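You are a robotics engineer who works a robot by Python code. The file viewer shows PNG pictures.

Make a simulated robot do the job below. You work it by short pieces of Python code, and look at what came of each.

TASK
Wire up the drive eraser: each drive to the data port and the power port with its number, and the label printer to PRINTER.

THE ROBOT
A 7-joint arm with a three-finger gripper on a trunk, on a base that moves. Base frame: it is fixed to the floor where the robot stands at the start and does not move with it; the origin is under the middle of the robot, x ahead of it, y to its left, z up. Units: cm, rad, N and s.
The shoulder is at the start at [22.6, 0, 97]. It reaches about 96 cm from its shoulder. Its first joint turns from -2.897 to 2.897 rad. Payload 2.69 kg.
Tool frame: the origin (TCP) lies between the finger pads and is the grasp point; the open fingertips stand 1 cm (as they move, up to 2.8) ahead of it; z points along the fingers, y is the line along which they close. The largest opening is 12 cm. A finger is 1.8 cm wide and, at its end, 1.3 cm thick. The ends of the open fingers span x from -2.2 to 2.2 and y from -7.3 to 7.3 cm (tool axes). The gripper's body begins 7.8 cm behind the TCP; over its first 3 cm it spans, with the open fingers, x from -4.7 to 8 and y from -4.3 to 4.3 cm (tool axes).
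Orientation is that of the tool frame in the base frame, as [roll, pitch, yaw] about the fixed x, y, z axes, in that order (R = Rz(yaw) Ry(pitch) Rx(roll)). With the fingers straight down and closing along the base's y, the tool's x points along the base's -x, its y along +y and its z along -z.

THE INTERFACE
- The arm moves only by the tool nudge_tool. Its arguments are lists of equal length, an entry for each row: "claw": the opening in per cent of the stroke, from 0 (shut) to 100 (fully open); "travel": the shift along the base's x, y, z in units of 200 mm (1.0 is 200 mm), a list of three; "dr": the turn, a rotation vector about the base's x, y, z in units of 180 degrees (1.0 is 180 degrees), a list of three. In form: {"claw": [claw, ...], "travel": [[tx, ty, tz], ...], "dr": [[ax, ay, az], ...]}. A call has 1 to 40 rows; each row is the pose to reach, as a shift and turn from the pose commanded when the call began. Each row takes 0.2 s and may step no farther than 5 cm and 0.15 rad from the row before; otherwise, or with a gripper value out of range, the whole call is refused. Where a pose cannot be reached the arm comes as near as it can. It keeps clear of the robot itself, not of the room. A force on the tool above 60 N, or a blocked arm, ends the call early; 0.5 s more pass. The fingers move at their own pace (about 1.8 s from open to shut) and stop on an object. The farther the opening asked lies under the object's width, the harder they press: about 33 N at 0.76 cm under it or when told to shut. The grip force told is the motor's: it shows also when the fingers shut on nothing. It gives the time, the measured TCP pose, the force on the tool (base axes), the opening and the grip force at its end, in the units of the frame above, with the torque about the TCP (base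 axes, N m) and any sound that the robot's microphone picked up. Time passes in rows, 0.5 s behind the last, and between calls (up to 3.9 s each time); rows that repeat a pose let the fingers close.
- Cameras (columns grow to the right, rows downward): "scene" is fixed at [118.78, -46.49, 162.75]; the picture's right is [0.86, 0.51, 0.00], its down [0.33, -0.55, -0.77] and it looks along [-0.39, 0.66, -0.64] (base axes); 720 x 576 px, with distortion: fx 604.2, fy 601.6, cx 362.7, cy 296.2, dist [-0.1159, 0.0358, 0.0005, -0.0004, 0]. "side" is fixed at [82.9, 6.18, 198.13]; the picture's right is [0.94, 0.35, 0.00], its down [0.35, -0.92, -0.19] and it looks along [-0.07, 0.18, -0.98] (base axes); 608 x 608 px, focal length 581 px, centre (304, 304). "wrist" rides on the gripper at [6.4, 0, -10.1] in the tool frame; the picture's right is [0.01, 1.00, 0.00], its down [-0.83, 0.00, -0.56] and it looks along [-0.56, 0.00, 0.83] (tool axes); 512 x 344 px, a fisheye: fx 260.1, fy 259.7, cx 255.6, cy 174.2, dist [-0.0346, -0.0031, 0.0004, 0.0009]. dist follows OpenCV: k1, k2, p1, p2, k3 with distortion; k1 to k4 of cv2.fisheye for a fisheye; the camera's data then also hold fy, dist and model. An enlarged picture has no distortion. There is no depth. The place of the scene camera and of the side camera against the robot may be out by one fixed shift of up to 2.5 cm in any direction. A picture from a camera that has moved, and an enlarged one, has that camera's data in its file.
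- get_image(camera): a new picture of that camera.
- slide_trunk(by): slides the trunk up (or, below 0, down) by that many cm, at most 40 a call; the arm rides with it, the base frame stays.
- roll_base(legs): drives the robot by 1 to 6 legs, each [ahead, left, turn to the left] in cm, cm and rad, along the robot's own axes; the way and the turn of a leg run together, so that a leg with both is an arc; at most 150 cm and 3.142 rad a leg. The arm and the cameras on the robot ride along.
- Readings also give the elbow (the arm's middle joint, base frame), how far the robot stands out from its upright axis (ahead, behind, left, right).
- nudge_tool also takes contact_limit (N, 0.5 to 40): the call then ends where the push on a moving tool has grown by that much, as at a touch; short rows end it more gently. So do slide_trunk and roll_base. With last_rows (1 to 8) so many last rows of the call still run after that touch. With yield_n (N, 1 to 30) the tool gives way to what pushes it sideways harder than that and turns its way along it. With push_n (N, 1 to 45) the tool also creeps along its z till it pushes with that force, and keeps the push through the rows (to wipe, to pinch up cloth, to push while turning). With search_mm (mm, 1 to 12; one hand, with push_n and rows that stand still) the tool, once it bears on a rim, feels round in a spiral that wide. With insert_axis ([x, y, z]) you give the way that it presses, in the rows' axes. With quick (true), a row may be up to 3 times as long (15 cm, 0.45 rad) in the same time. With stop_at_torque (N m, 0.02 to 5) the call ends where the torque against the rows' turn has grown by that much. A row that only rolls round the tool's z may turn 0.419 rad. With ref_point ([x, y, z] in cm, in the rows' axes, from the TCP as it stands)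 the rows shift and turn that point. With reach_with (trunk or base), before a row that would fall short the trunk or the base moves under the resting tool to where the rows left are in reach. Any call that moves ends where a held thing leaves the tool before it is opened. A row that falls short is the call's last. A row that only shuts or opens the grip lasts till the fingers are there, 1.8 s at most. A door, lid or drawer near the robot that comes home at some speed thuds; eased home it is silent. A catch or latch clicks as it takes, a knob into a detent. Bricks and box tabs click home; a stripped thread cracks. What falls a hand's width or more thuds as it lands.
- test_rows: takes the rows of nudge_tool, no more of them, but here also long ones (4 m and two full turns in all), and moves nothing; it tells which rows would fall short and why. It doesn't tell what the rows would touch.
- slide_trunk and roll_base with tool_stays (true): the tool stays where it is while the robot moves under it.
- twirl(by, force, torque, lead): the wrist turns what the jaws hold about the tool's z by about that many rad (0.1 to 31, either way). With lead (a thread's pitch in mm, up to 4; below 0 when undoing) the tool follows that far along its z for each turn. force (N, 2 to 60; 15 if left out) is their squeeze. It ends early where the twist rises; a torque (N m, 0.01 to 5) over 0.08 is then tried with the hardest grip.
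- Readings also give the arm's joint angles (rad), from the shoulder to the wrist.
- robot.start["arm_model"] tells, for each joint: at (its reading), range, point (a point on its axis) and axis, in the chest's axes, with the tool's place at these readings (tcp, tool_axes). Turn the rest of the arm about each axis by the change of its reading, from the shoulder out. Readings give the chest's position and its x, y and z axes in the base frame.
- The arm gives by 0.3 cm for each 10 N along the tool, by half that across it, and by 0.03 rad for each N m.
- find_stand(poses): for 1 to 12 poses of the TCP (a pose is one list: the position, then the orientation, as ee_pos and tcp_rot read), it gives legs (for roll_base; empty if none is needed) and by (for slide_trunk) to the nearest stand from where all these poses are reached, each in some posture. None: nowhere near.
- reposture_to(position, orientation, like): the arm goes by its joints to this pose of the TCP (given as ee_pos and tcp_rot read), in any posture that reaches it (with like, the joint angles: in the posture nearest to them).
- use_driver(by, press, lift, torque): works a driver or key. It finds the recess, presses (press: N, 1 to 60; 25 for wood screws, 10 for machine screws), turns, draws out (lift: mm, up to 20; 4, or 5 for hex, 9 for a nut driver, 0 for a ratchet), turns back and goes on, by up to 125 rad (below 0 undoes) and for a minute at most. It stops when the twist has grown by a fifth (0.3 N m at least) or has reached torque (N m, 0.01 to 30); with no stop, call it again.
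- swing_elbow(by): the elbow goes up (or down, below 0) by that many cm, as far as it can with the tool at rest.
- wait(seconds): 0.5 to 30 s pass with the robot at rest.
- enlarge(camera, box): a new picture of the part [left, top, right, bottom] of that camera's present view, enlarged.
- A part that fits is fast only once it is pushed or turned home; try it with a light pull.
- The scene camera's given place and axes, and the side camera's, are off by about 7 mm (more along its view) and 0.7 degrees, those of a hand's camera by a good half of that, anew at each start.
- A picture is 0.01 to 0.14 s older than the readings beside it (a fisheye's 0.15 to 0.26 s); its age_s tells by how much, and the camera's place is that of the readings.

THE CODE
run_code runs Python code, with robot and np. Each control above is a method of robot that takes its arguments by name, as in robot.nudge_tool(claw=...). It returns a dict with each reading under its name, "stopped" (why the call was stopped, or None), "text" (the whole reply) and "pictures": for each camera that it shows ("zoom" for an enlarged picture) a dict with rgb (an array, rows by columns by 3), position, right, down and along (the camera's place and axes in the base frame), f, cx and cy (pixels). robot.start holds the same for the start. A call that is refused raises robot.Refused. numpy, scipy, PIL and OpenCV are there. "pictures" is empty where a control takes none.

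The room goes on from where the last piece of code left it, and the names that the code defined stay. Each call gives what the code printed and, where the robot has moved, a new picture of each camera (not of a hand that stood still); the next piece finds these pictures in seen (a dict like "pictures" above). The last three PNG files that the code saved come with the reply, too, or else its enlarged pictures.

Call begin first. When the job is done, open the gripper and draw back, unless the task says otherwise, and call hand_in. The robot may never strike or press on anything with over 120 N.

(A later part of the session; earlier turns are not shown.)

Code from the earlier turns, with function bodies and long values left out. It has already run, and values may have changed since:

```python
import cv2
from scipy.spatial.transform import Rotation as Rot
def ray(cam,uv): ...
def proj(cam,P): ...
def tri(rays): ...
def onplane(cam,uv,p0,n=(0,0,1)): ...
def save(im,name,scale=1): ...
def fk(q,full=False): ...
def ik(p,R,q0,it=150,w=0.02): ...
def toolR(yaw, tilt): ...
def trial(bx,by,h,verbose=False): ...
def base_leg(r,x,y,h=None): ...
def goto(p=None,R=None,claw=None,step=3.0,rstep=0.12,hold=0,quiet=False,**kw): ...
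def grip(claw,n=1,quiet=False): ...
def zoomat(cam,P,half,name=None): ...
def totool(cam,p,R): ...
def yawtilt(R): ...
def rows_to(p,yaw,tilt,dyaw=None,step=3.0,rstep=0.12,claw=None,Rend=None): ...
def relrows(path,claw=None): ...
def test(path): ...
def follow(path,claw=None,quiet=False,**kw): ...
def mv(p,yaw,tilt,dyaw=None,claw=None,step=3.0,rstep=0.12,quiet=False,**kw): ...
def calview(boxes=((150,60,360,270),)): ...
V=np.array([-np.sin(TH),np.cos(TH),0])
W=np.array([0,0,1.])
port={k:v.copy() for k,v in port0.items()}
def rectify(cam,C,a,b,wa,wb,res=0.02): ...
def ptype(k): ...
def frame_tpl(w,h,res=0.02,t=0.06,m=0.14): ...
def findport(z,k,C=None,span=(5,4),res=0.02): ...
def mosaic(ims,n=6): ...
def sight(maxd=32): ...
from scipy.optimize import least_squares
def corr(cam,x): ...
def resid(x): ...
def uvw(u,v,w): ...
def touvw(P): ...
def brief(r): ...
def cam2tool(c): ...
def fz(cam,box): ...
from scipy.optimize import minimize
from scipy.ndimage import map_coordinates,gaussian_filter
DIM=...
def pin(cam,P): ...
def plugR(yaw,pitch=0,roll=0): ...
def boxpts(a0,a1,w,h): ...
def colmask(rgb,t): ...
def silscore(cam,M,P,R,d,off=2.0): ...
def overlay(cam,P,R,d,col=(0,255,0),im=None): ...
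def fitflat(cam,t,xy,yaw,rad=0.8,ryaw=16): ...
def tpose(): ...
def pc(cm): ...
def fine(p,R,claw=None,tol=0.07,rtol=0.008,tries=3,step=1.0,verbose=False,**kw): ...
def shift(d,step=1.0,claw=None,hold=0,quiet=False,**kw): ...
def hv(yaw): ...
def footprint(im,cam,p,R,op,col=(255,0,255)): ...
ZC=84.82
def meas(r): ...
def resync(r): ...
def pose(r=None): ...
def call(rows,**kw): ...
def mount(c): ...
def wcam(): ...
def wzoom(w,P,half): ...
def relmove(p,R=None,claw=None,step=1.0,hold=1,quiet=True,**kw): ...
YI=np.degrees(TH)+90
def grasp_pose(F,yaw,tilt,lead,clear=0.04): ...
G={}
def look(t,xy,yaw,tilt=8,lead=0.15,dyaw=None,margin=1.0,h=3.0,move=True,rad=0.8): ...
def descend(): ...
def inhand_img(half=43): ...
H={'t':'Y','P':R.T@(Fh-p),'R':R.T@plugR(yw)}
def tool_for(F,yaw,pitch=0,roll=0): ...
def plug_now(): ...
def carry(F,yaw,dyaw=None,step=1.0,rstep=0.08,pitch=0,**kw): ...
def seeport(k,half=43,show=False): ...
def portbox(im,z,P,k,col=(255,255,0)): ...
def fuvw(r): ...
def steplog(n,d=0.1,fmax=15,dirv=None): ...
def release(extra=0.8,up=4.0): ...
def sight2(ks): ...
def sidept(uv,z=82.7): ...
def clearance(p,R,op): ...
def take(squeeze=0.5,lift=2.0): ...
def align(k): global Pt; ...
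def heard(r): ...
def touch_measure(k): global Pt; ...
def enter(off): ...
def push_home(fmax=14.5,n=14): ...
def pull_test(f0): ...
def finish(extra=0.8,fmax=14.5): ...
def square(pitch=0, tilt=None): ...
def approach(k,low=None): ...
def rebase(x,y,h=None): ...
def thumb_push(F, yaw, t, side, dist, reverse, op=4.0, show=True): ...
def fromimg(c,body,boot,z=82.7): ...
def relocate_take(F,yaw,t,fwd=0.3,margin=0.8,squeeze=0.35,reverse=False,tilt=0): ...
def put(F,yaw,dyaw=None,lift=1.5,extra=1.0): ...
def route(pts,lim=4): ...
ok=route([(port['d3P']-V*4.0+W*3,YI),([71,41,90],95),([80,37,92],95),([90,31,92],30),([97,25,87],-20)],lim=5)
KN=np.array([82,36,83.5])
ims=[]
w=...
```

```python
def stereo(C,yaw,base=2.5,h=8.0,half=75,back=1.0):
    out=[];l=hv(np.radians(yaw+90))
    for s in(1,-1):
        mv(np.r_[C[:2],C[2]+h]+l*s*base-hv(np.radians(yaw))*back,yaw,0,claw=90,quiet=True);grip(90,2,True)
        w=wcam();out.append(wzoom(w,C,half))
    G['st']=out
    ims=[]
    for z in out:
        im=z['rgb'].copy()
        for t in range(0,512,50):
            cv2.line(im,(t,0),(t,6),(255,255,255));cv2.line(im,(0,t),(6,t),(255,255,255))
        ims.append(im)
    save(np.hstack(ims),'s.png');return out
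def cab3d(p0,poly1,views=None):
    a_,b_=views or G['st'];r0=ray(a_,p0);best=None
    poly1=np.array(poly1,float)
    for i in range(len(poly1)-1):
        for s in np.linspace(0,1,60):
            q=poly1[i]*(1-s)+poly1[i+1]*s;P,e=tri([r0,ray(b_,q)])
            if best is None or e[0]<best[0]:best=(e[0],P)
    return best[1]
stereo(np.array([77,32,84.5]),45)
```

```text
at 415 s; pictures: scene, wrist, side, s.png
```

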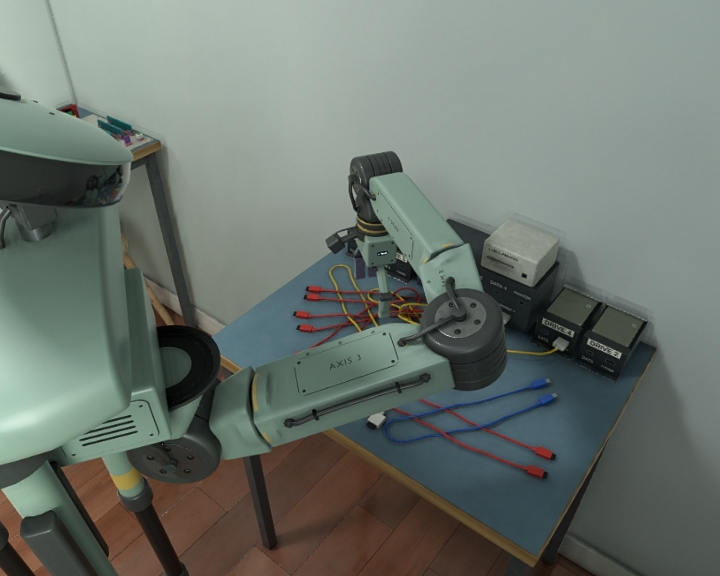

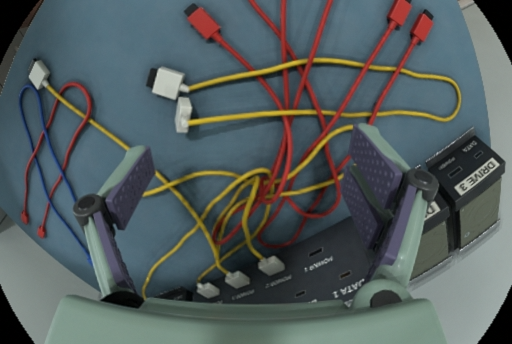

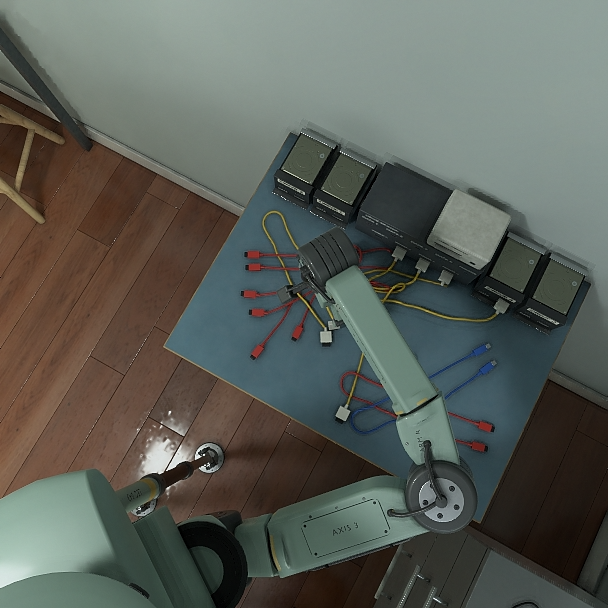

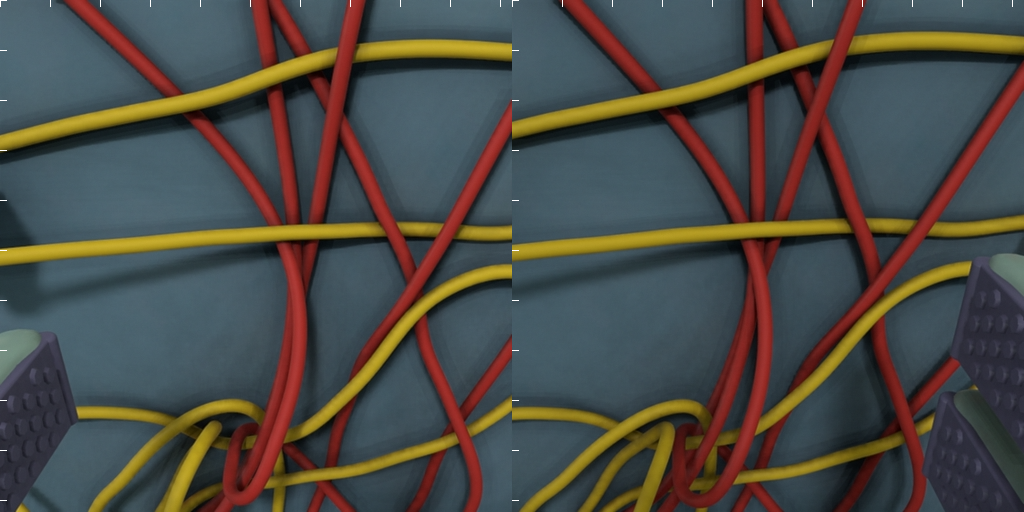

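```python
pl=[(190,499),(212,495),(230,470),(246,420),(253,370),(253,320),(249,270),(235,225),(205,170),(160,112),(110,60)]
for q in [(252,492),(270,465),(285,420),(297,370),(300,320),(296,275),(280,225),(250,175),(190,115)]:print('R3r',cab3d(q,pl))
pl=[(243,100),(245,205),(243,280),(238,320),(230,360),(213,410),(198,445)]
for q in [(278,110),(290,200),(288,340),(280,380),(268,420)]:print('R2b',cab3d(q,pl))
for nm,a_,b_ in [('Y1b x R3l',(391,231),(349,226)),('Y1b x R3r',(283,234),(238,232)),('Y1a x R2a',(347,53),(328,46)),('Y3 U',(240,407),(175,406))]:
    print(nm,tri([ray(G['st'][0],a_),ray(G['st'][1],b_)]))
```

```text
R3r [80.623 34.642 87.554]
R3r [79.836 34.529 87.241]
R3r [78.89  34.121 86.576]
R3r [78.125 33.716 85.441]
R3r [77.412 33.065 84.416]
R3r [76.757 32.264 83.812]
R3r [76.262 31.166 83.106]
R3r [75.945 29.786 82.678]
R3r [75.689 27.775 83.249]
R2b [74.184 29.24  82.745]
R2b [75.627 30.937 82.923]
R2b [78.258 33.336 84.071]
R2b [79.216 33.923 84.395]
R2b [80.294 34.454 84.733]
Y1b x R3l (array([74.183, 33.28 , 83.424]), [0.009023859985356826, 0.009023859985364183])
Y1b x R3r (array([76.287, 31.343, 83.451]), [0.019692456237077053, 0.019692456237057246])
Y1a x R2a (array([71.949, 29.52 , 83.354]), [0.016214348437311368, 0.01621434843733037])
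Y3 U (array([80.944, 33.813, 83.998]), [0.01877791648874371, 0.018777916488726634])
at 415 s; pictures: none, as the robot has not moved
```

```python
st=stereo(np.array([81.5,23.5,83]),-45,base=2.5,h=6.5,half=60,back=1.5)
```

```text
at 420 s; pictures: scene, wrist, side, s.png
```

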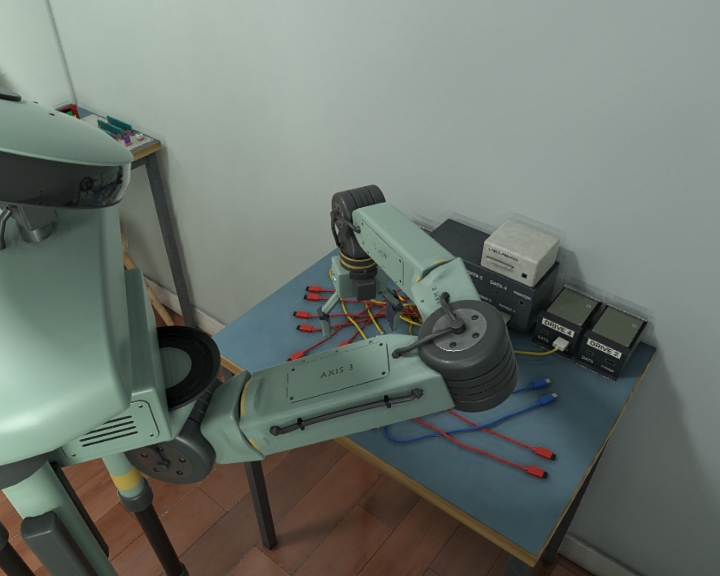

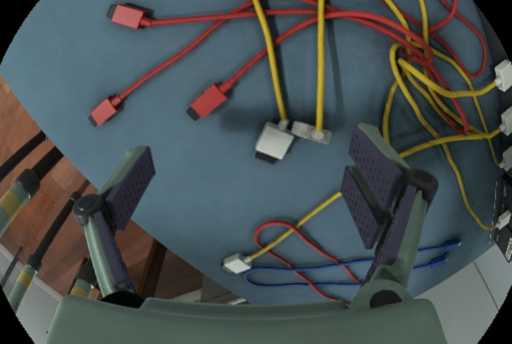

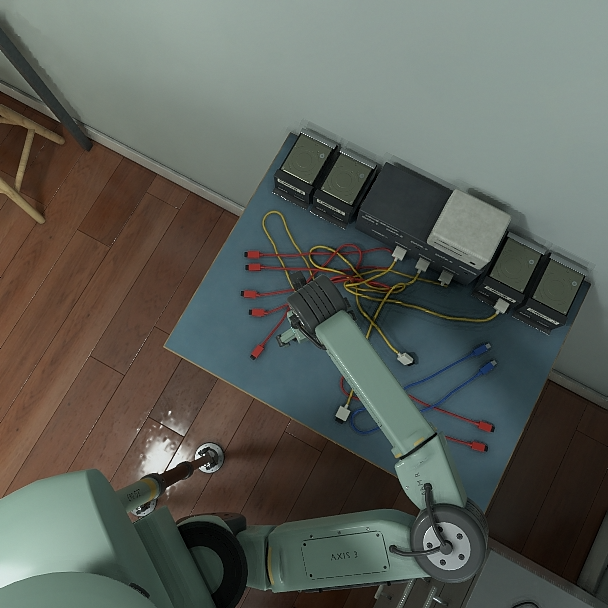

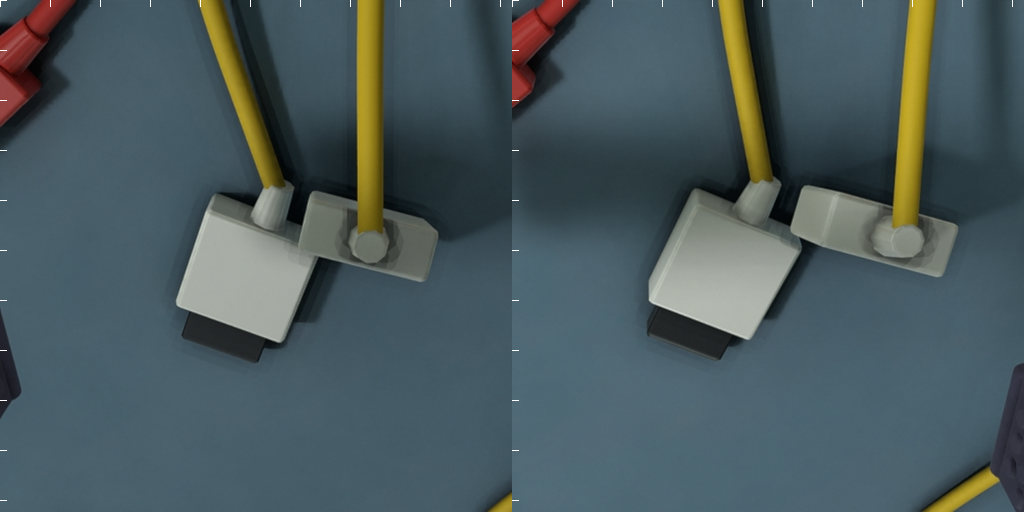

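```python
pl=[(410,0),(402,110),(394,220)]
C=[cab3d(q,pl) for q in [(370,10),(370,110),(371,215)]];print(C)
print(tri([ray(st[0],(370,247)),ray(st[1],(394,240))]),tri([ray(st[0],(425,280)),ray(st[1],(430,276))]))
def pinch(P,yaw,depth=0.7,op=1.6,close=0.22,approach=2.5,tilt=0):
    # P: point on the cable's centre line; fingertips go 'depth' below it (not into the table)
    R=toolR(np.radians(yaw),np.radians(tilt));p=np.array(P,float)-R[:,2]*(2.8-depth)
    p[2]=max(p[2],ZC+0.06+2.2*abs(np.sin(np.radians(tilt))))
    mv(p+[0,0,approach],yaw,tilt,claw=pc(op),quiet=True);grip(pc(op),4,True)
    r=relmove(p,R,step=0.3,contact_limit=4,quiet=False)
    if r['stopped'] and pose()[0][2]-p[2]>0.3:return False
    r=grip(pc(close),4)
    save(inhand_img(60)['rgb'],'p.png')
    return True
```

```text
[array([79.327, 28.438, 84.235]), array([80.279, 27.466, 84.719]), array([81.342, 26.399, 85.204])]
(array([81.619, 26.101, 85.484]), [0.013967059703143785, 0.013967059703162716]) (array([82.89 , 26.063, 84.83 ]), [0.0008734532697841297, 0.0008734532697957991])
at 420 s; pictures: none, as the robot has not moved
```

```python
if pinch([79.25,28.5,84.2],-45,depth=0.5,tilt=17,op=1.4):
    p,R=pose()
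    mv([81.0,28.2,85.6],-35,3,step=0.4,rstep=0.05,contact_limit=4)
    relmove([81.6,27.7,ZC+0.1],toolR(np.radians(-35),0),step=0.3,contact_limit=4,quiet=False)
    save(inhand_img(70)['rgb'],'p2.png')
    grip(pc(1.4),3);shift([0,0,3.5],quiet=True)
    look('Y',np.array([85.3,25.1,0]),-40,tilt=8,lead=0.2,margin=0.8,rad=1.4)
```

```text
t 424.8 p [78.57 28.91 86.42] yaw -45.1 tilt 17.0 F [-0.1, -1.2, -0.5] M [0.01, -0.01, 0.01] w 1.34 0.2 q [ 0.12  1.92 -1.72  1.75 -1.23  1.67  0.09] 
t 426.0 p [78.57 28.92 86.42] yaw -45.1 tilt 17.0 F [-0.08, -0.47, -0.08] M [-0.05, -0.01, -0.02] w 0.23 32.6 q [ 0.12  1.92 -1.72  1.75 -1.23  1.67  0.09] 
t 427.9 p [81.15 28.19 85.62] yaw -34.9 tilt 3.1 F [0.0, 1.6, 2.4] M [-0.05, -0.05, 0.0] w 0.23 33.2 q [ 0.35  1.86 -1.62  1.93 -1.32  1.48 -0.1 ] 
t 429.3 p [81.43 28.07 85.37] yaw -34.8 tilt 1.5 F [1.5, 0.8, 1.7] M [0.02, -0.07, 0.04] w 0.23 33.1 q [ 0.38  1.85 -1.61  1.95 -1.33  1.46 -0.12] STOP: stopped in row 5: the force on the tool changed by as much as was asked; the commanded pose now lies on the row's line, as far along as the tool got
t 430.5 p [81.57 28.02 85.21] yaw -34.8 tilt 1.5 F [0.11, 0.58, 0.47] M [0.01, -0.01, 0.02] w 1.43 0.0 q [ 0.38  1.85 -1.61  1.95 -1.33  1.46 -0.12] 
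plug [85.167 25.346 82.38 ] yaw -4.3 score 0.32 q [ 0.4   1.93 -1.59  1.94 -1.26  1.56 -0.06]
at 433 s; pictures: scene, wrist, side, p.png, p2.png, o.png
```

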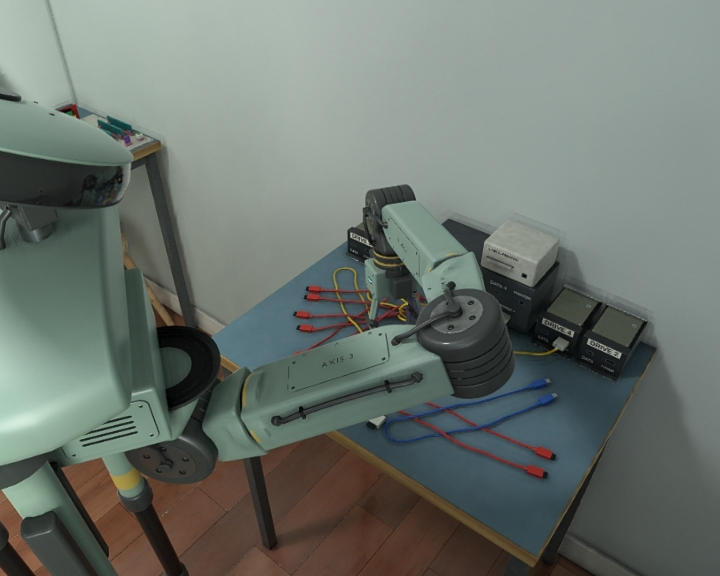

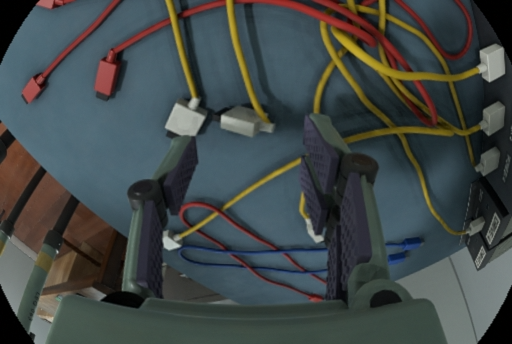

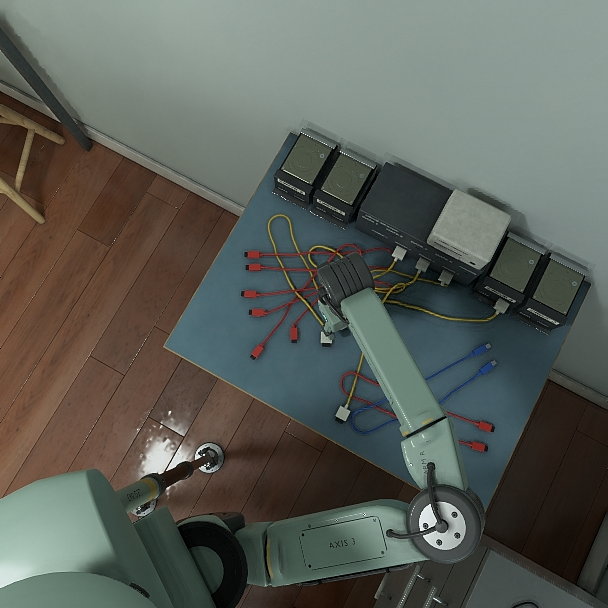

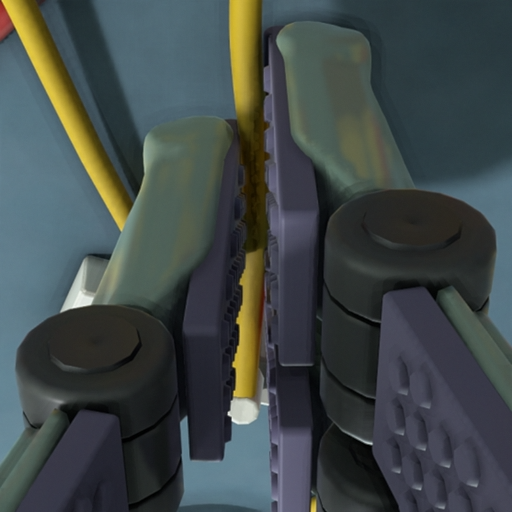

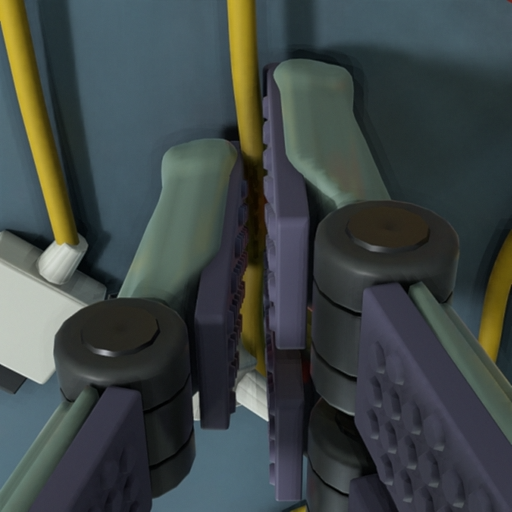

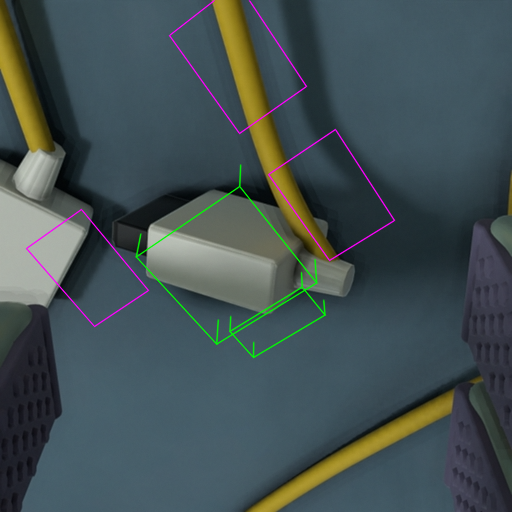

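```python
st=stereo(np.array([83.5,25.5,83.3]),-130,base=3,h=6,half=48,back=1.0)
```

```text
at 438 s; pictures: scene, wrist, side, s.png
```

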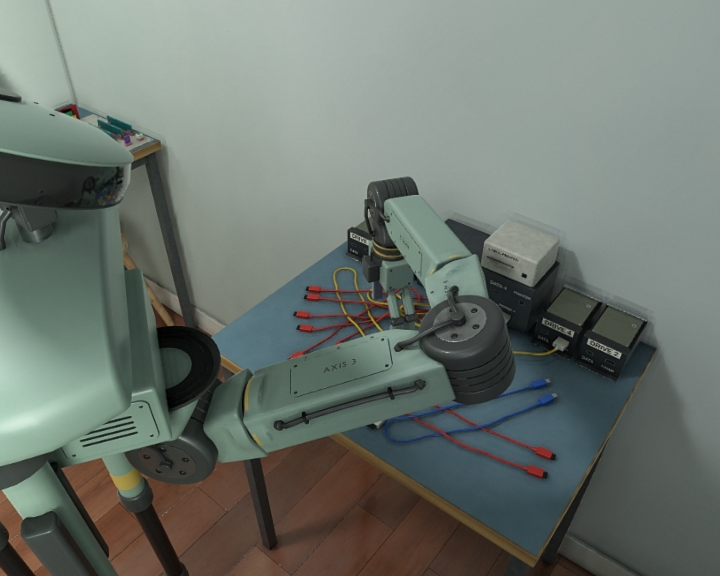

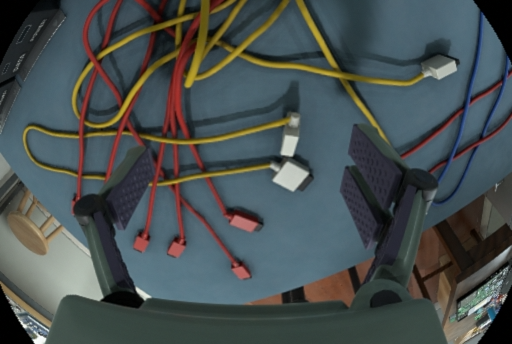

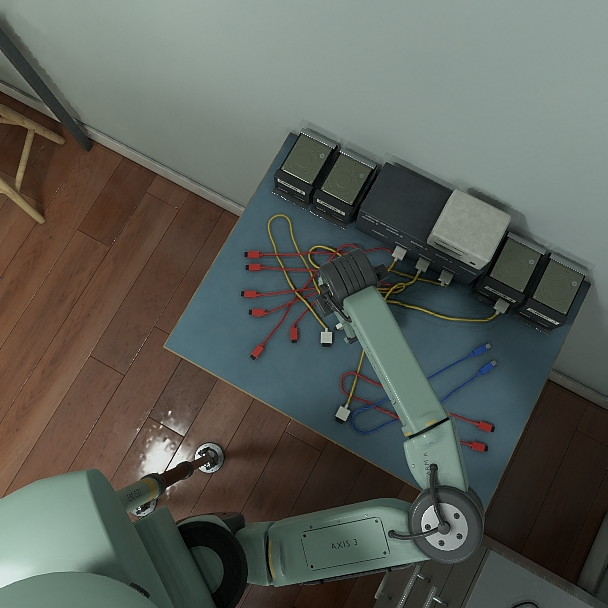

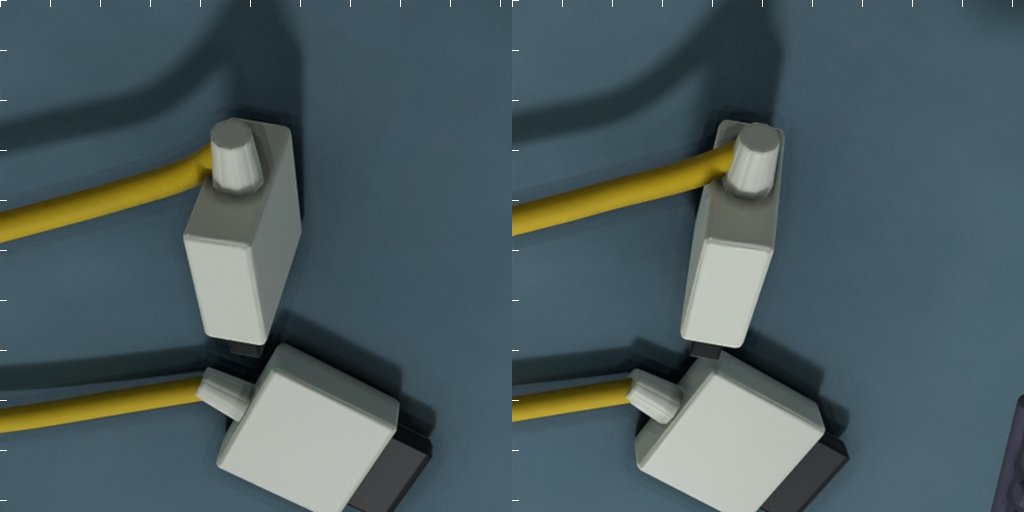

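```python
def fit6(views,t,clicks,R0=None):
    # clicks: list of (view index, (fa,fb,fc), (u,v)); fa 0 front / -1 rear; fb,fc = +-1
    d=DIM[t];loc=lambda c:np.array([c[0]*d['L'],c[1]*d['w']/2,c[2]*d['h']/2])
    by={}
    for i,c,uv in clicks:by.setdefault(c,[]).append(ray(views[i],uv))
    X=[(loc(c),tri(r_)[0]) for c,r_ in by.items() if len(r_)>1]
    A_=np.array([x[0] for x in X]);B_=np.array([x[1] for x in X])
    R=Rot.align_vectors(B_-B_.mean(0),A_-A_.mean(0))[0];P=B_.mean(0)-R.apply(A_.mean(0))
    def res(x):return np.concatenate([pin(views[i],x[:3]+Rot.from_rotvec(x[3:]).apply(loc(c)))[0]-uv for i,c,uv in clicks])
    s=least_squares(res,np.r_[P,R.as_rotvec()]);P,R=s.x[:3],Rot.from_rotvec(s.x[3:]).as_matrix()
    y,pt,rl=Rot.from_matrix(R).as_euler('ZYX',degrees=True)
    print('pose',P,'yaw %.1f pitch %.1f roll %.1f'%(y,-pt,rl),'rms px %.1f'%np.sqrt(np.mean(s.fun**2)))
    save(np.hstack([overlay(v,P,R,d) for v in views]),'f.png');return P,R
cl=[(0,(-1,1,1),(184,237)),(0,(-1,1,-1),(251,245)),(0,(0,1,1),(206,336)),(0,(0,1,-1),(264,346)),(0,(-1,-1,-1),(291,127)),
    (1,(-1,1,1),(192,238)),(1,(-1,1,-1),(262,250)),(1,(0,1,1),(169,338)),(1,(0,1,-1),(229,349)),(1,(-1,-1,-1),(273,129)),(1,(-1,-1,1),(209,120))]
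P6,R6=fit6(st,'Y',cl)
print(P6+boxpts(-2.2,0,2.2,.8)@R6.T, P6+R6@[-3,0,0])
```

```text
pose [82.843 25.406 82.711] yaw -133.9 pitch -24.7 roll 97.9 rms px 3.4
[[84.924 26.777 82.691]
 [84.385 27.36  82.592]
 [84.075 26.329 84.671]
 [83.536 26.912 84.571]
 [83.537 25.338 81.771]
 [82.998 25.921 81.671]
 [82.688 24.89  83.75 ]
 [82.149 25.473 83.651]] [84.734 27.368 83.966]
at 438 s; pictures: f.png
```

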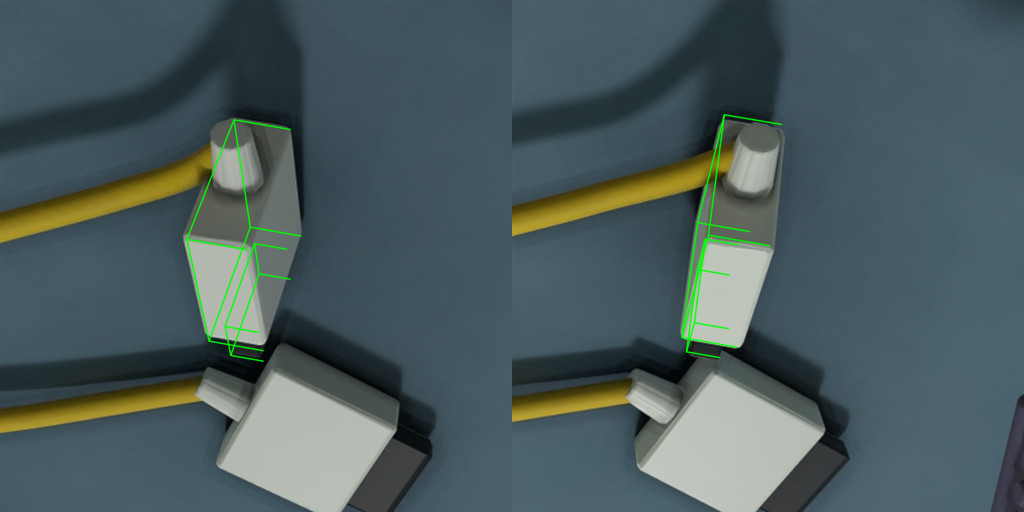

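```python
def hand_pts(op):
    q=[[x,s*(op/2+t),2.8] for x in(-2.2,2.2) for s in(1,) for t in(0,1.3)]+[[x,-(op/2+t),2.8] for x in(-.9,.9) for t in(0,1.3)]
    q+=[[x,op/2+2.1,-3] for x in(-2.35,2.35)]+[[x,-(op/2+2.1),-3] for x in(-1.1,1.1)]
    q+=[[x,y,-8] for x in(-4.7,8) for y in(-2.2,2.2)]+[[x,y,-8] for x in(-2.9,2.9) for y in(-4.4,4.4)]
    return np.array(q,float)
def lowest(p,R,op):return (p+hand_pts(op)@R.T)[:,2].min()
def pathto(p,R,step=1.0,rstep=0.08):
    p0,R0=pose();rv=Rot.from_matrix(R@R0.T).as_rotvec();dp=np.array(p)-p0
    n_=int(max(1,np.ceil(np.linalg.norm(dp)/step),np.ceil(np.linalg.norm(rv)/rstep)))
    return [(p0+dp*i/n_,Rot.from_rotvec(rv*i/n_).as_matrix()@R0) for i in range(1,n_+1)]
Cb=P6-R6[:,0]*1.1
yw=np.radians(-137);Rg=toolR(yw,0);pg=Cb+hv(yw)*0.5;pg[2]=83.05+2.8
mv(pg+[0,0,3],-137,0,claw=pc(1.9),quiet=True);grip(pc(1.9),4,True)
r=relmove(pg,Rg,step=0.3,contact_limit=3,quiet=False)
save(inhand_img(55)['rgb'],'p.png')
r=grip(pc(0.45),4)
p,R=pose();H.update(t='Y',P=R.T@(P6-p),R=R.T@R6)
save(overlay(inhand_img(55),*plug_now(),DIM['Y']),'p2.png')
for rl in(40,140):
    Rd=plugR(np.radians(-65),0,np.radians(rl));Rt=Rd@H['R'].T;pt=np.array([86.5,16.5,83])-Rt@H['P']
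    print(rl,'tool z',Rt[:,2],'lowest',lowest(pt,Rt,1.9),test(pathto(pt+[0,0,2],Rt))['text'])
```

```text
t 442.6 p [83.24 25.61 85.85] yaw -137.1 tilt 0.1 F [0.1, -0.7, 0.4] M [-0.02, 0.01, -0.02] w 1.88 0.0 q [ 0.49  1.88 -1.59  2.03 -1.3   1.42  1.65] 
t 444.0 p [83.23 25.6  85.86] yaw -137.1 tilt 0.1 F [-0.09, 0.16, 0.07] M [-0.01, 0.01, 0.0] w 0.92 21.8 q [ 0.49  1.88 -1.59  2.03 -1.3   1.42  1.65] 
40 tool z [-0.52  -0.705 -0.482] lowest 80.52775152458999 every row is in reach
140 tool z [ 0.728 -0.123 -0.674] lowest 81.36892863567691 every row is in reach
at 444 s; pictures: scene, wrist, side, p.png, p2.png
```

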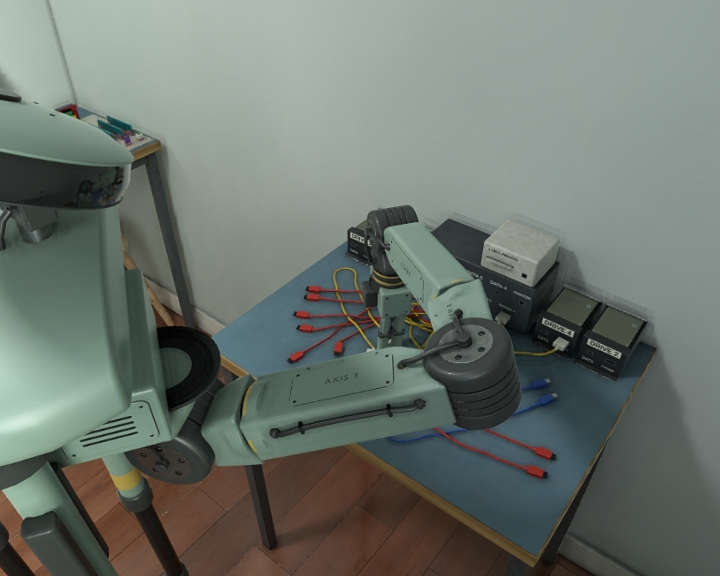

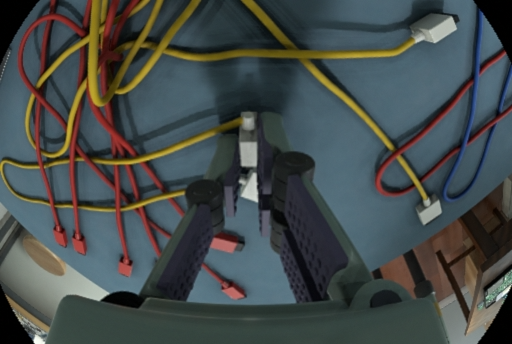

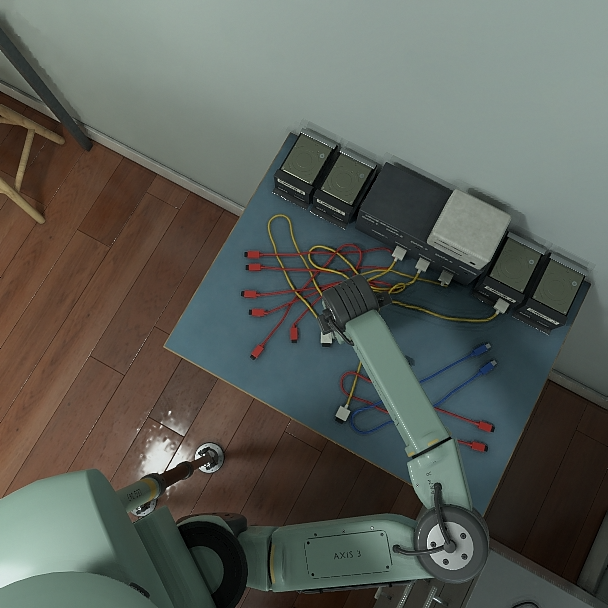

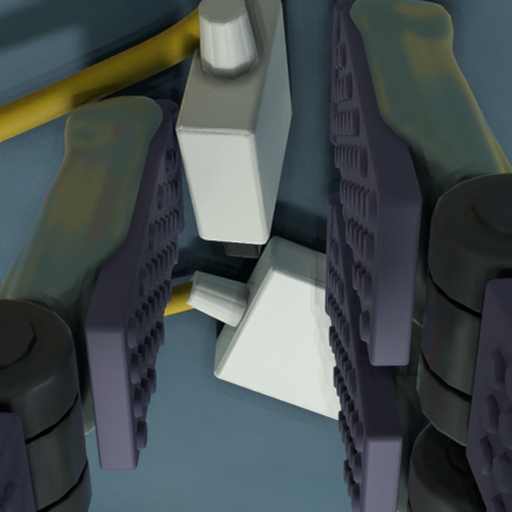

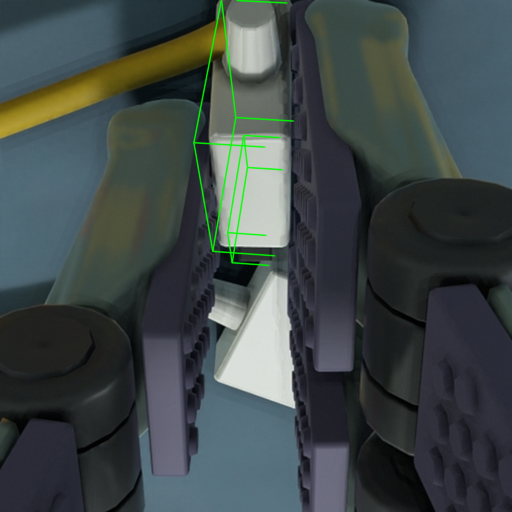

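```python
H['R']=toolR(0,0).T@plugR(0,np.radians(-25),np.radians(90))
shift([0,0,1.2],quiet=True)
yw=np.radians(-75)
Rt=Rot.from_rotvec(hv(yw)*np.radians(50)).as_matrix()@toolR(yw,0)
pt=np.array([86.0,16.8,83])-Rt@H['P']
low=min(lowest(pt,Rt,2.0),(pt+Rt@H['P']+boxpts(-2.2,.72,2.2,.9)@(Rt@H['R']).T)[:,2].min());pt[2]+=82.1-low
print(Rt[:,2],pt,test(pathto(pt,Rt))['text'])
follow(pathto([86.0,20.5,87],toolR(yw,0)),contact_limit=4)
follow(pathto(pt+[0,0,1.2],Rt),contact_limit=4)
relmove(pt,Rt,step=0.3,contact_limit=3,quiet=False)
grip(pc(2.0),4)
shift(-Rt[:,2]*2.5+[0,0,0.5],step=0.4,quiet=True)
follow(pathto(pose()[0]+[0,0,3],toolR(yw,0)),quiet=True)
mv([85,20,89],-65,5,claw=pc(7));grip(pc(7),2,True)
w=wcam();z=wzoom(w,[85,19,82.5],75)
```

```text
[ 0.74   0.198 -0.643] [83.593 16.616 85.662] every row is in reach
t 448.1 p [85.82 20.53 87.05] yaw -75.0 tilt -0.2 F [-0.6, -0.8, 0.4] M [0.02, 0.0, 0.0] w 0.92 21.3 q [ 0.66  1.78 -1.47  2.18 -1.34  1.53  0.57] 
t 450.7 p [83.61 16.51 86.75] yaw -74.7 tilt 0.6 F [-1.0, 0.0, 0.3] M [0.0, 0.01, 0.0] w 0.92 21.2 q [ 0.11  2.03 -1.81  2.45 -1.66  1.92  1.3 ] 
t 452.2 p [83.75 16.55 85.73] yaw -75.2 tilt -0.1 F [0.3, 0.1, -0.2] M [-0.01, -0.01, 0.01] w 0.92 21.3 q [ 0.1   2.01 -1.83  2.45 -1.69  1.91  1.31] 
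t 453.5 p [83.74 16.57 85.71] yaw -75.2 tilt -0.1 F [0.31, -0.05, -0.1] M [-0.01, 0.03, 0.01] w 2.04 0.1 q [ 0.1   2.01 -1.83  2.45 -1.69  1.91  1.31] 
t 459.1 p [84.98 20.16 88.96] yaw -64.8 tilt 5.3 F [0.4, 0.3, -0.6] M [0.01, 0.0, 0.0] w 7.0 0.2 q [ 0.57  1.74 -1.41  2.12 -1.3   1.7   0.44]
at 460 s; pictures: scene, wrist, side, 748_zoom.png
```

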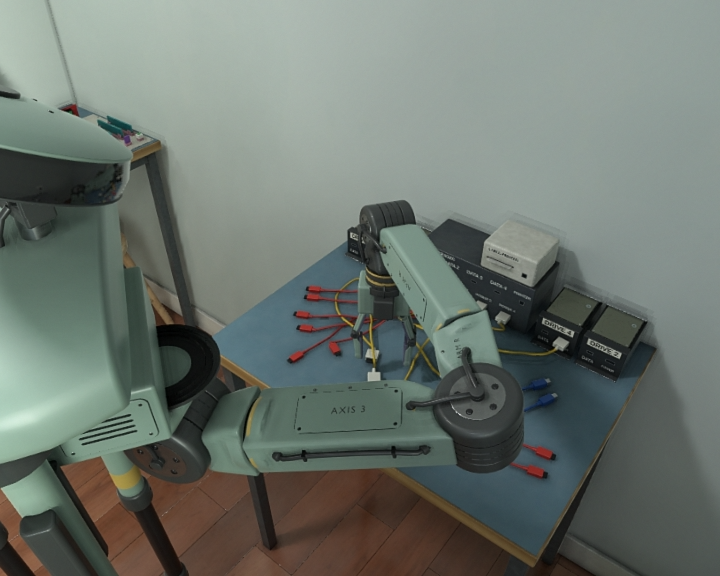

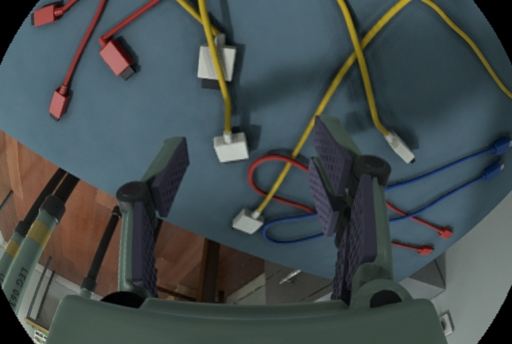

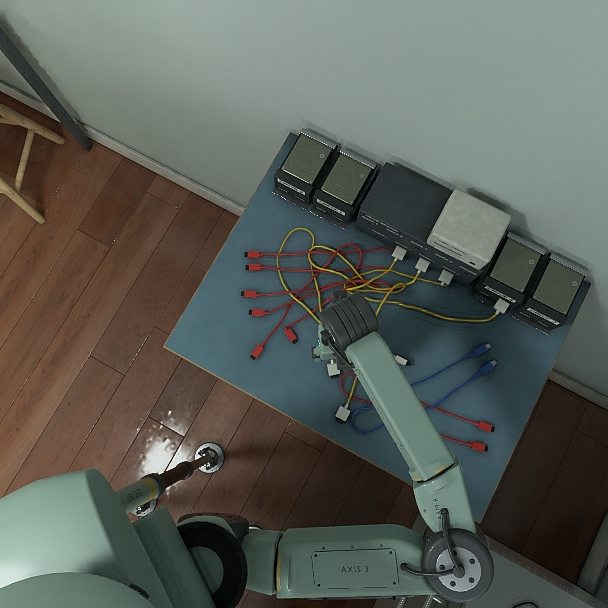

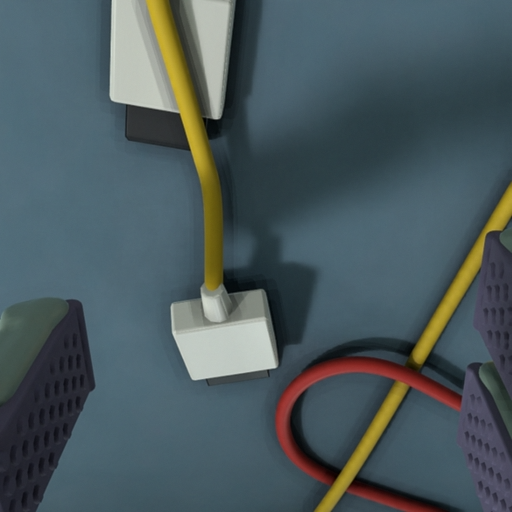

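```python
def auto6(views,t,C,yaw,pitches=(0,-12,-25,-40),rolls=(0,),rad=0.6):
    d=DIM[t];M0=[colmask(v['rgb'],t) for v in views]
    ppc=views[0]['f']/np.linalg.norm(np.array(C)-views[0]['position'])
    def mk(x):
        R=plugR(x[3],x[4],x[5]);return x[:3]+R[:,0]*d['L']/2,R
    def zrest(pt,rl):
        R=plugR(0,pt,rl);q=np.vstack([boxpts(-d['L']/2,d['L']/2,d['w'],d['h']),boxpts(d['L']/2,d['L']/2+d['nl'],d['nw'],d['nh'])])@R.T
        return d['zc']-d['h']/2-q[:,2].min()
    def sc_(x,Ms,off):return sum(silscore(v,M,*mk(x),d,off) for v,M in zip(views,Ms))/len(views)-0.15*min(1,(x[2]-zrest(x[4],x[5]))**2)
    Ms=[gaussian_filter(M,0.1*ppc) for M in M0];cand=[]
    for pt in np.radians(pitches):
      for rl in np.radians(rolls):
        zz=zrest(pt,rl);c0=onplane(views[0],pin(views[0],np.array(C,float))[0],zz);b_=[]
        for dx in np.arange(-rad,rad+.01,0.3):
            for dy in np.arange(-rad,rad+.01,0.3):
                for dt in np.radians([-12,0,12]):
                    x=np.array([c0[0]+dx,c0[1]+dy,zz,np.radians(yaw)+dt,pt,rl]);b_.append((sc_(x,Ms,0.15*ppc),x))
        cand.append(max(b_,key=lambda a:a[0])[1])
    res=[]
    M1=[gaussian_filter(M,0.07*ppc) for M in M0];M2=[gaussian_filter(M,0.025*ppc) for M in M0]
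    for x in cand:
        for Ms,off in((M1,0.11),(M2,0.05)):
            o=minimize(lambda x:-sc_(x,Ms,off*ppc),x,method='Nelder-Mead',options=dict(initial_simplex=x+np.vstack([np.zeros(6),np.diag([.08,.08,.08,.06,.1,.08])]),xatol=3e-3,fatol=3e-4,maxfev=700));x=o.x
        res.append((-o.fun,x))
    s,x=max(res,key=lambda a:a[0]);P,R=mk(x)
    print('pose',P,'ypr',np.degrees(x[3:]),'score %.2f'%s,'dz %.2f'%(x[2]-zrest(x[4],x[5])),[(round(a,2),int(np.degrees(b[4]))) for a,b in res])
    return P,R
def plan6(P,R,t,rel=12,lead=0.15,c0=None,margin=0.8):
    d=DIM[t];Rt=R@toolR(0,np.radians(rel));op=d['w']+margin
    c0=-0.3 if c0 is None else c0
    for it in range(60):
        p=P+R@[-lead,0,c0]-Rt@[-2.2,0,2.8]
        if lowest(p,Rt,op)>=ZC-2.8+0.04:break
        c0+=0.02
    G.update(t=t,P6=P,R6=R,p=p,R=Rt,op=op,tilt=rel);print('c0 %.2f'%c0,'tool tilt',np.degrees(yawtilt(Rt)))
    save(np.hstack([footprint(overlay(v,P,R,d),v,p,Rt,op) for v in G['st']]),'o.png')
def look6(t,C,yaw,rel=12,h=5.5,tilt=0,**kw):
    C=np.array(C,float);l=hv(np.radians(yaw+90));out=[]
    for s,bk in((1,1.5),(-1,-1.0)):
        mv(C+[0,0,h]+l*s*2.5-hv(np.radians(yaw))*bk,yaw,tilt,claw=90,quiet=True);grip(90,2,True)
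        w=wcam();out.append(wzoom(w,C,55))
    G['st']=out;P,R=auto6(out,t,C,yaw,**kw);plan6(P,R,t,rel)
C=onplane(z,(225,340),83.0);print(C)
look6('Y',C,-58,rel=14)
```

```text
[84.712 17.402 83.   ]
pose [85.275 16.552 82.419] ypr [-58.699 -23.786  -4.179] score 0.75 dz -0.13 [(np.float64(0.75), -23), (np.float64(0.75), -23), (np.float64(0.75), -23), (np.float64(0.75), -23)]
c0 -0.24 tool tilt [-57.011  -9.864]
at 462 s; pictures: scene, wrist, side, o.png
```

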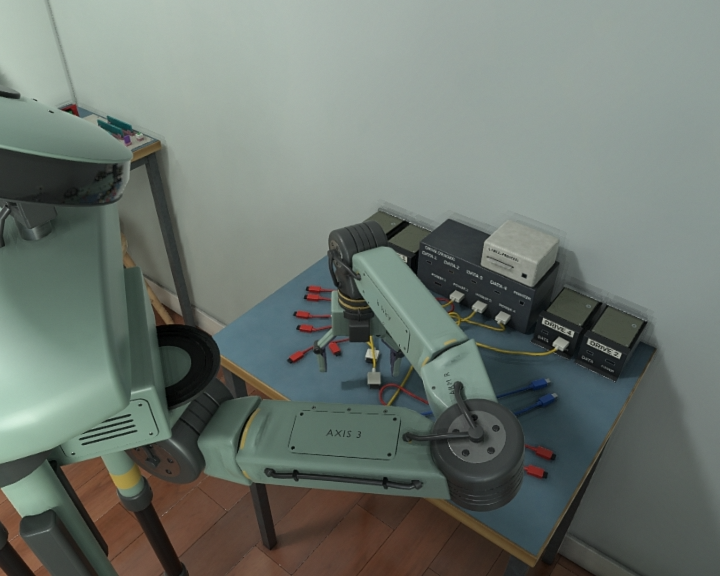

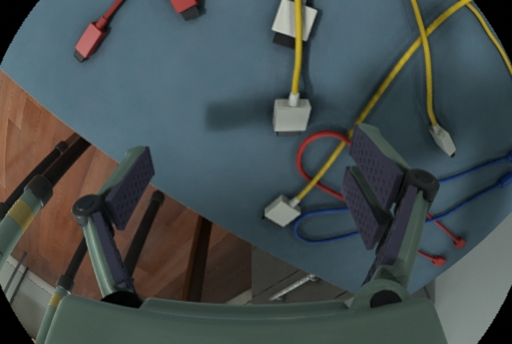

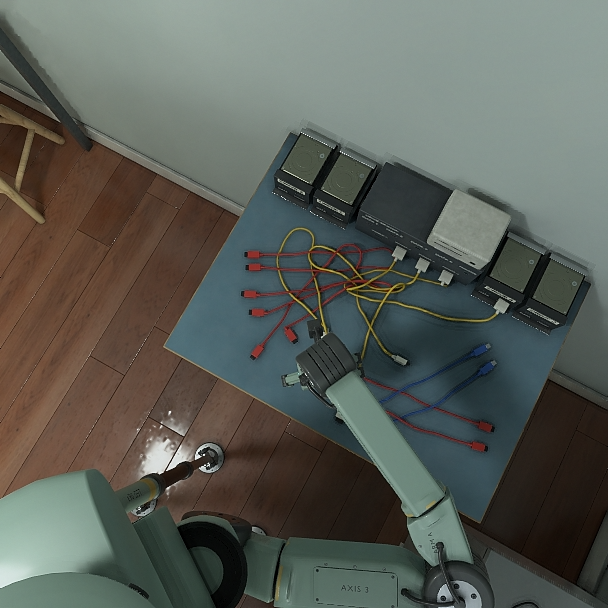

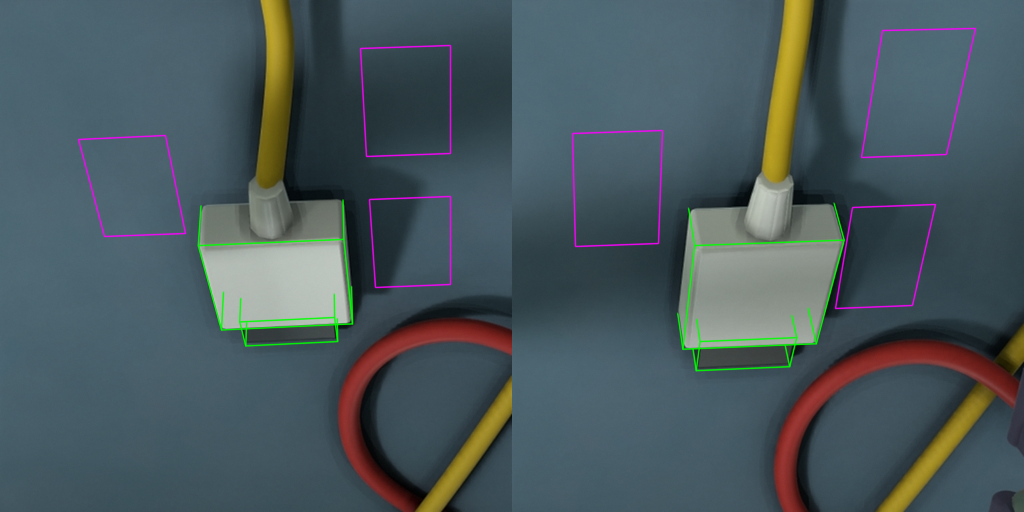

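```python
def inhand_fit(z,P0,R0,t,free_pitch=True):
    # refine in the tool's x-z plane (the pads fix yaw, roll and side position)
    d=DIM[t];p,R=z['tp'],z['tR'];M0=colmask(z['rgb'],t);ppc=z['f']/14.5
    Pl=R.T@(P0-p);Rl=R.T@R0;rel=np.arctan2(Rl[2,0],-Rl[0,0])
    def mk(x):return p+R@np.array([x[0],x[3],x[1]]),R@toolR(0,x[2]).T
    x0=np.array([Pl[0],Pl[2],rel,-0.03]);x=x0.copy()
    for sg,off in((0.06,0.1),(0.025,0.05)):
        M=gaussian_filter(M0,sg*ppc)
        f_=lambda x:-silscore(z,M,*mk(x),d,off*ppc)+0.03*(((x[0]-x0[0])/0.25)**2+((x[1]-x0[1])/0.15)**2+((x[2]-x0[2])/0.05)**2+((x[3]-x0[3])/0.04)**2)
        o=minimize(f_,x,method='Nelder-Mead',options=dict(initial_simplex=x+np.vstack([np.zeros(4),np.diag([.06,.06,.02,.02])]),xatol=2e-3,fatol=1e-4));x=o.x
    H.update(t=t,P=np.array([x[0],x[3],x[1]]),R=toolR(0,x[2]).T)
    print('in hand',H['P'],'rel %.1f'%np.degrees(x[2]),'moved',(x-x0)[:2],'score %.2f'%-o.fun)
def take6(squeeze=0.5,lift=2.0):
    d=DIM[G['t']];zt=G['R'][:,2]
    follow(pathto(G['p']-zt*2.5,G['R'],step=2),claw=pc(G['op']),quiet=True);grip(pc(G['op']),4,True)
    r=relmove(G['p'],G['R'],step=0.3,contact_limit=4,quiet=False)
    if r['stopped'] and pose()[0][2]-G['p'][2]>0.3:
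        print('stopped high');save(inhand_img(60)['rgb'],'o.png');return False
    grip(pc(d['w']+0.25),2,True);r=grip(pc(d['w']-squeeze),3)
    z=inhand_img();ims=[overlay(z,G['P6'],G['R6'],d)]
    inhand_fit(z,G['P6'],G['R6'],G['t'])
    r=shift([0,0,lift],step=0.4)
    z=inhand_img();ims.append(overlay(z,*plug_now(),d));save(np.hstack(ims),'o.png')
    return True
take6()
```

```text
t 466.4 p [84.4  18.47 85.35] yaw -56.9 tilt -10.1 F [-0.3, 0.2, 0.1] M [0.04, -0.01, 0.0] w 2.96 0.1 q [ 0.78  1.57 -1.41  2.32 -1.45  1.5   0.27] 
t 468.5 p [84.4  18.48 85.35] yaw -57.1 tilt -9.7 F [0.22, -0.05, -0.1] M [0.0, -0.03, 0.0] w 2.22 18.8 q [ 0.78  1.57 -1.41  2.31 -1.45  1.51  0.27] 
in hand [-2.426 -0.073  2.612] rel 13.9 moved [0.08  0.042] score 0.50
t 469.9 p [84.51 18.32 87.22] yaw -57.1 tilt -9.7 F [-0.6, -0.3, 0.3] M [0.03, 0.01, 0.0] w 2.22 18.1 q [ 0.77  1.6  -1.36  2.3  -1.4   1.53  0.27]
at 470 s; pictures: scene, wrist, side, o.png
```

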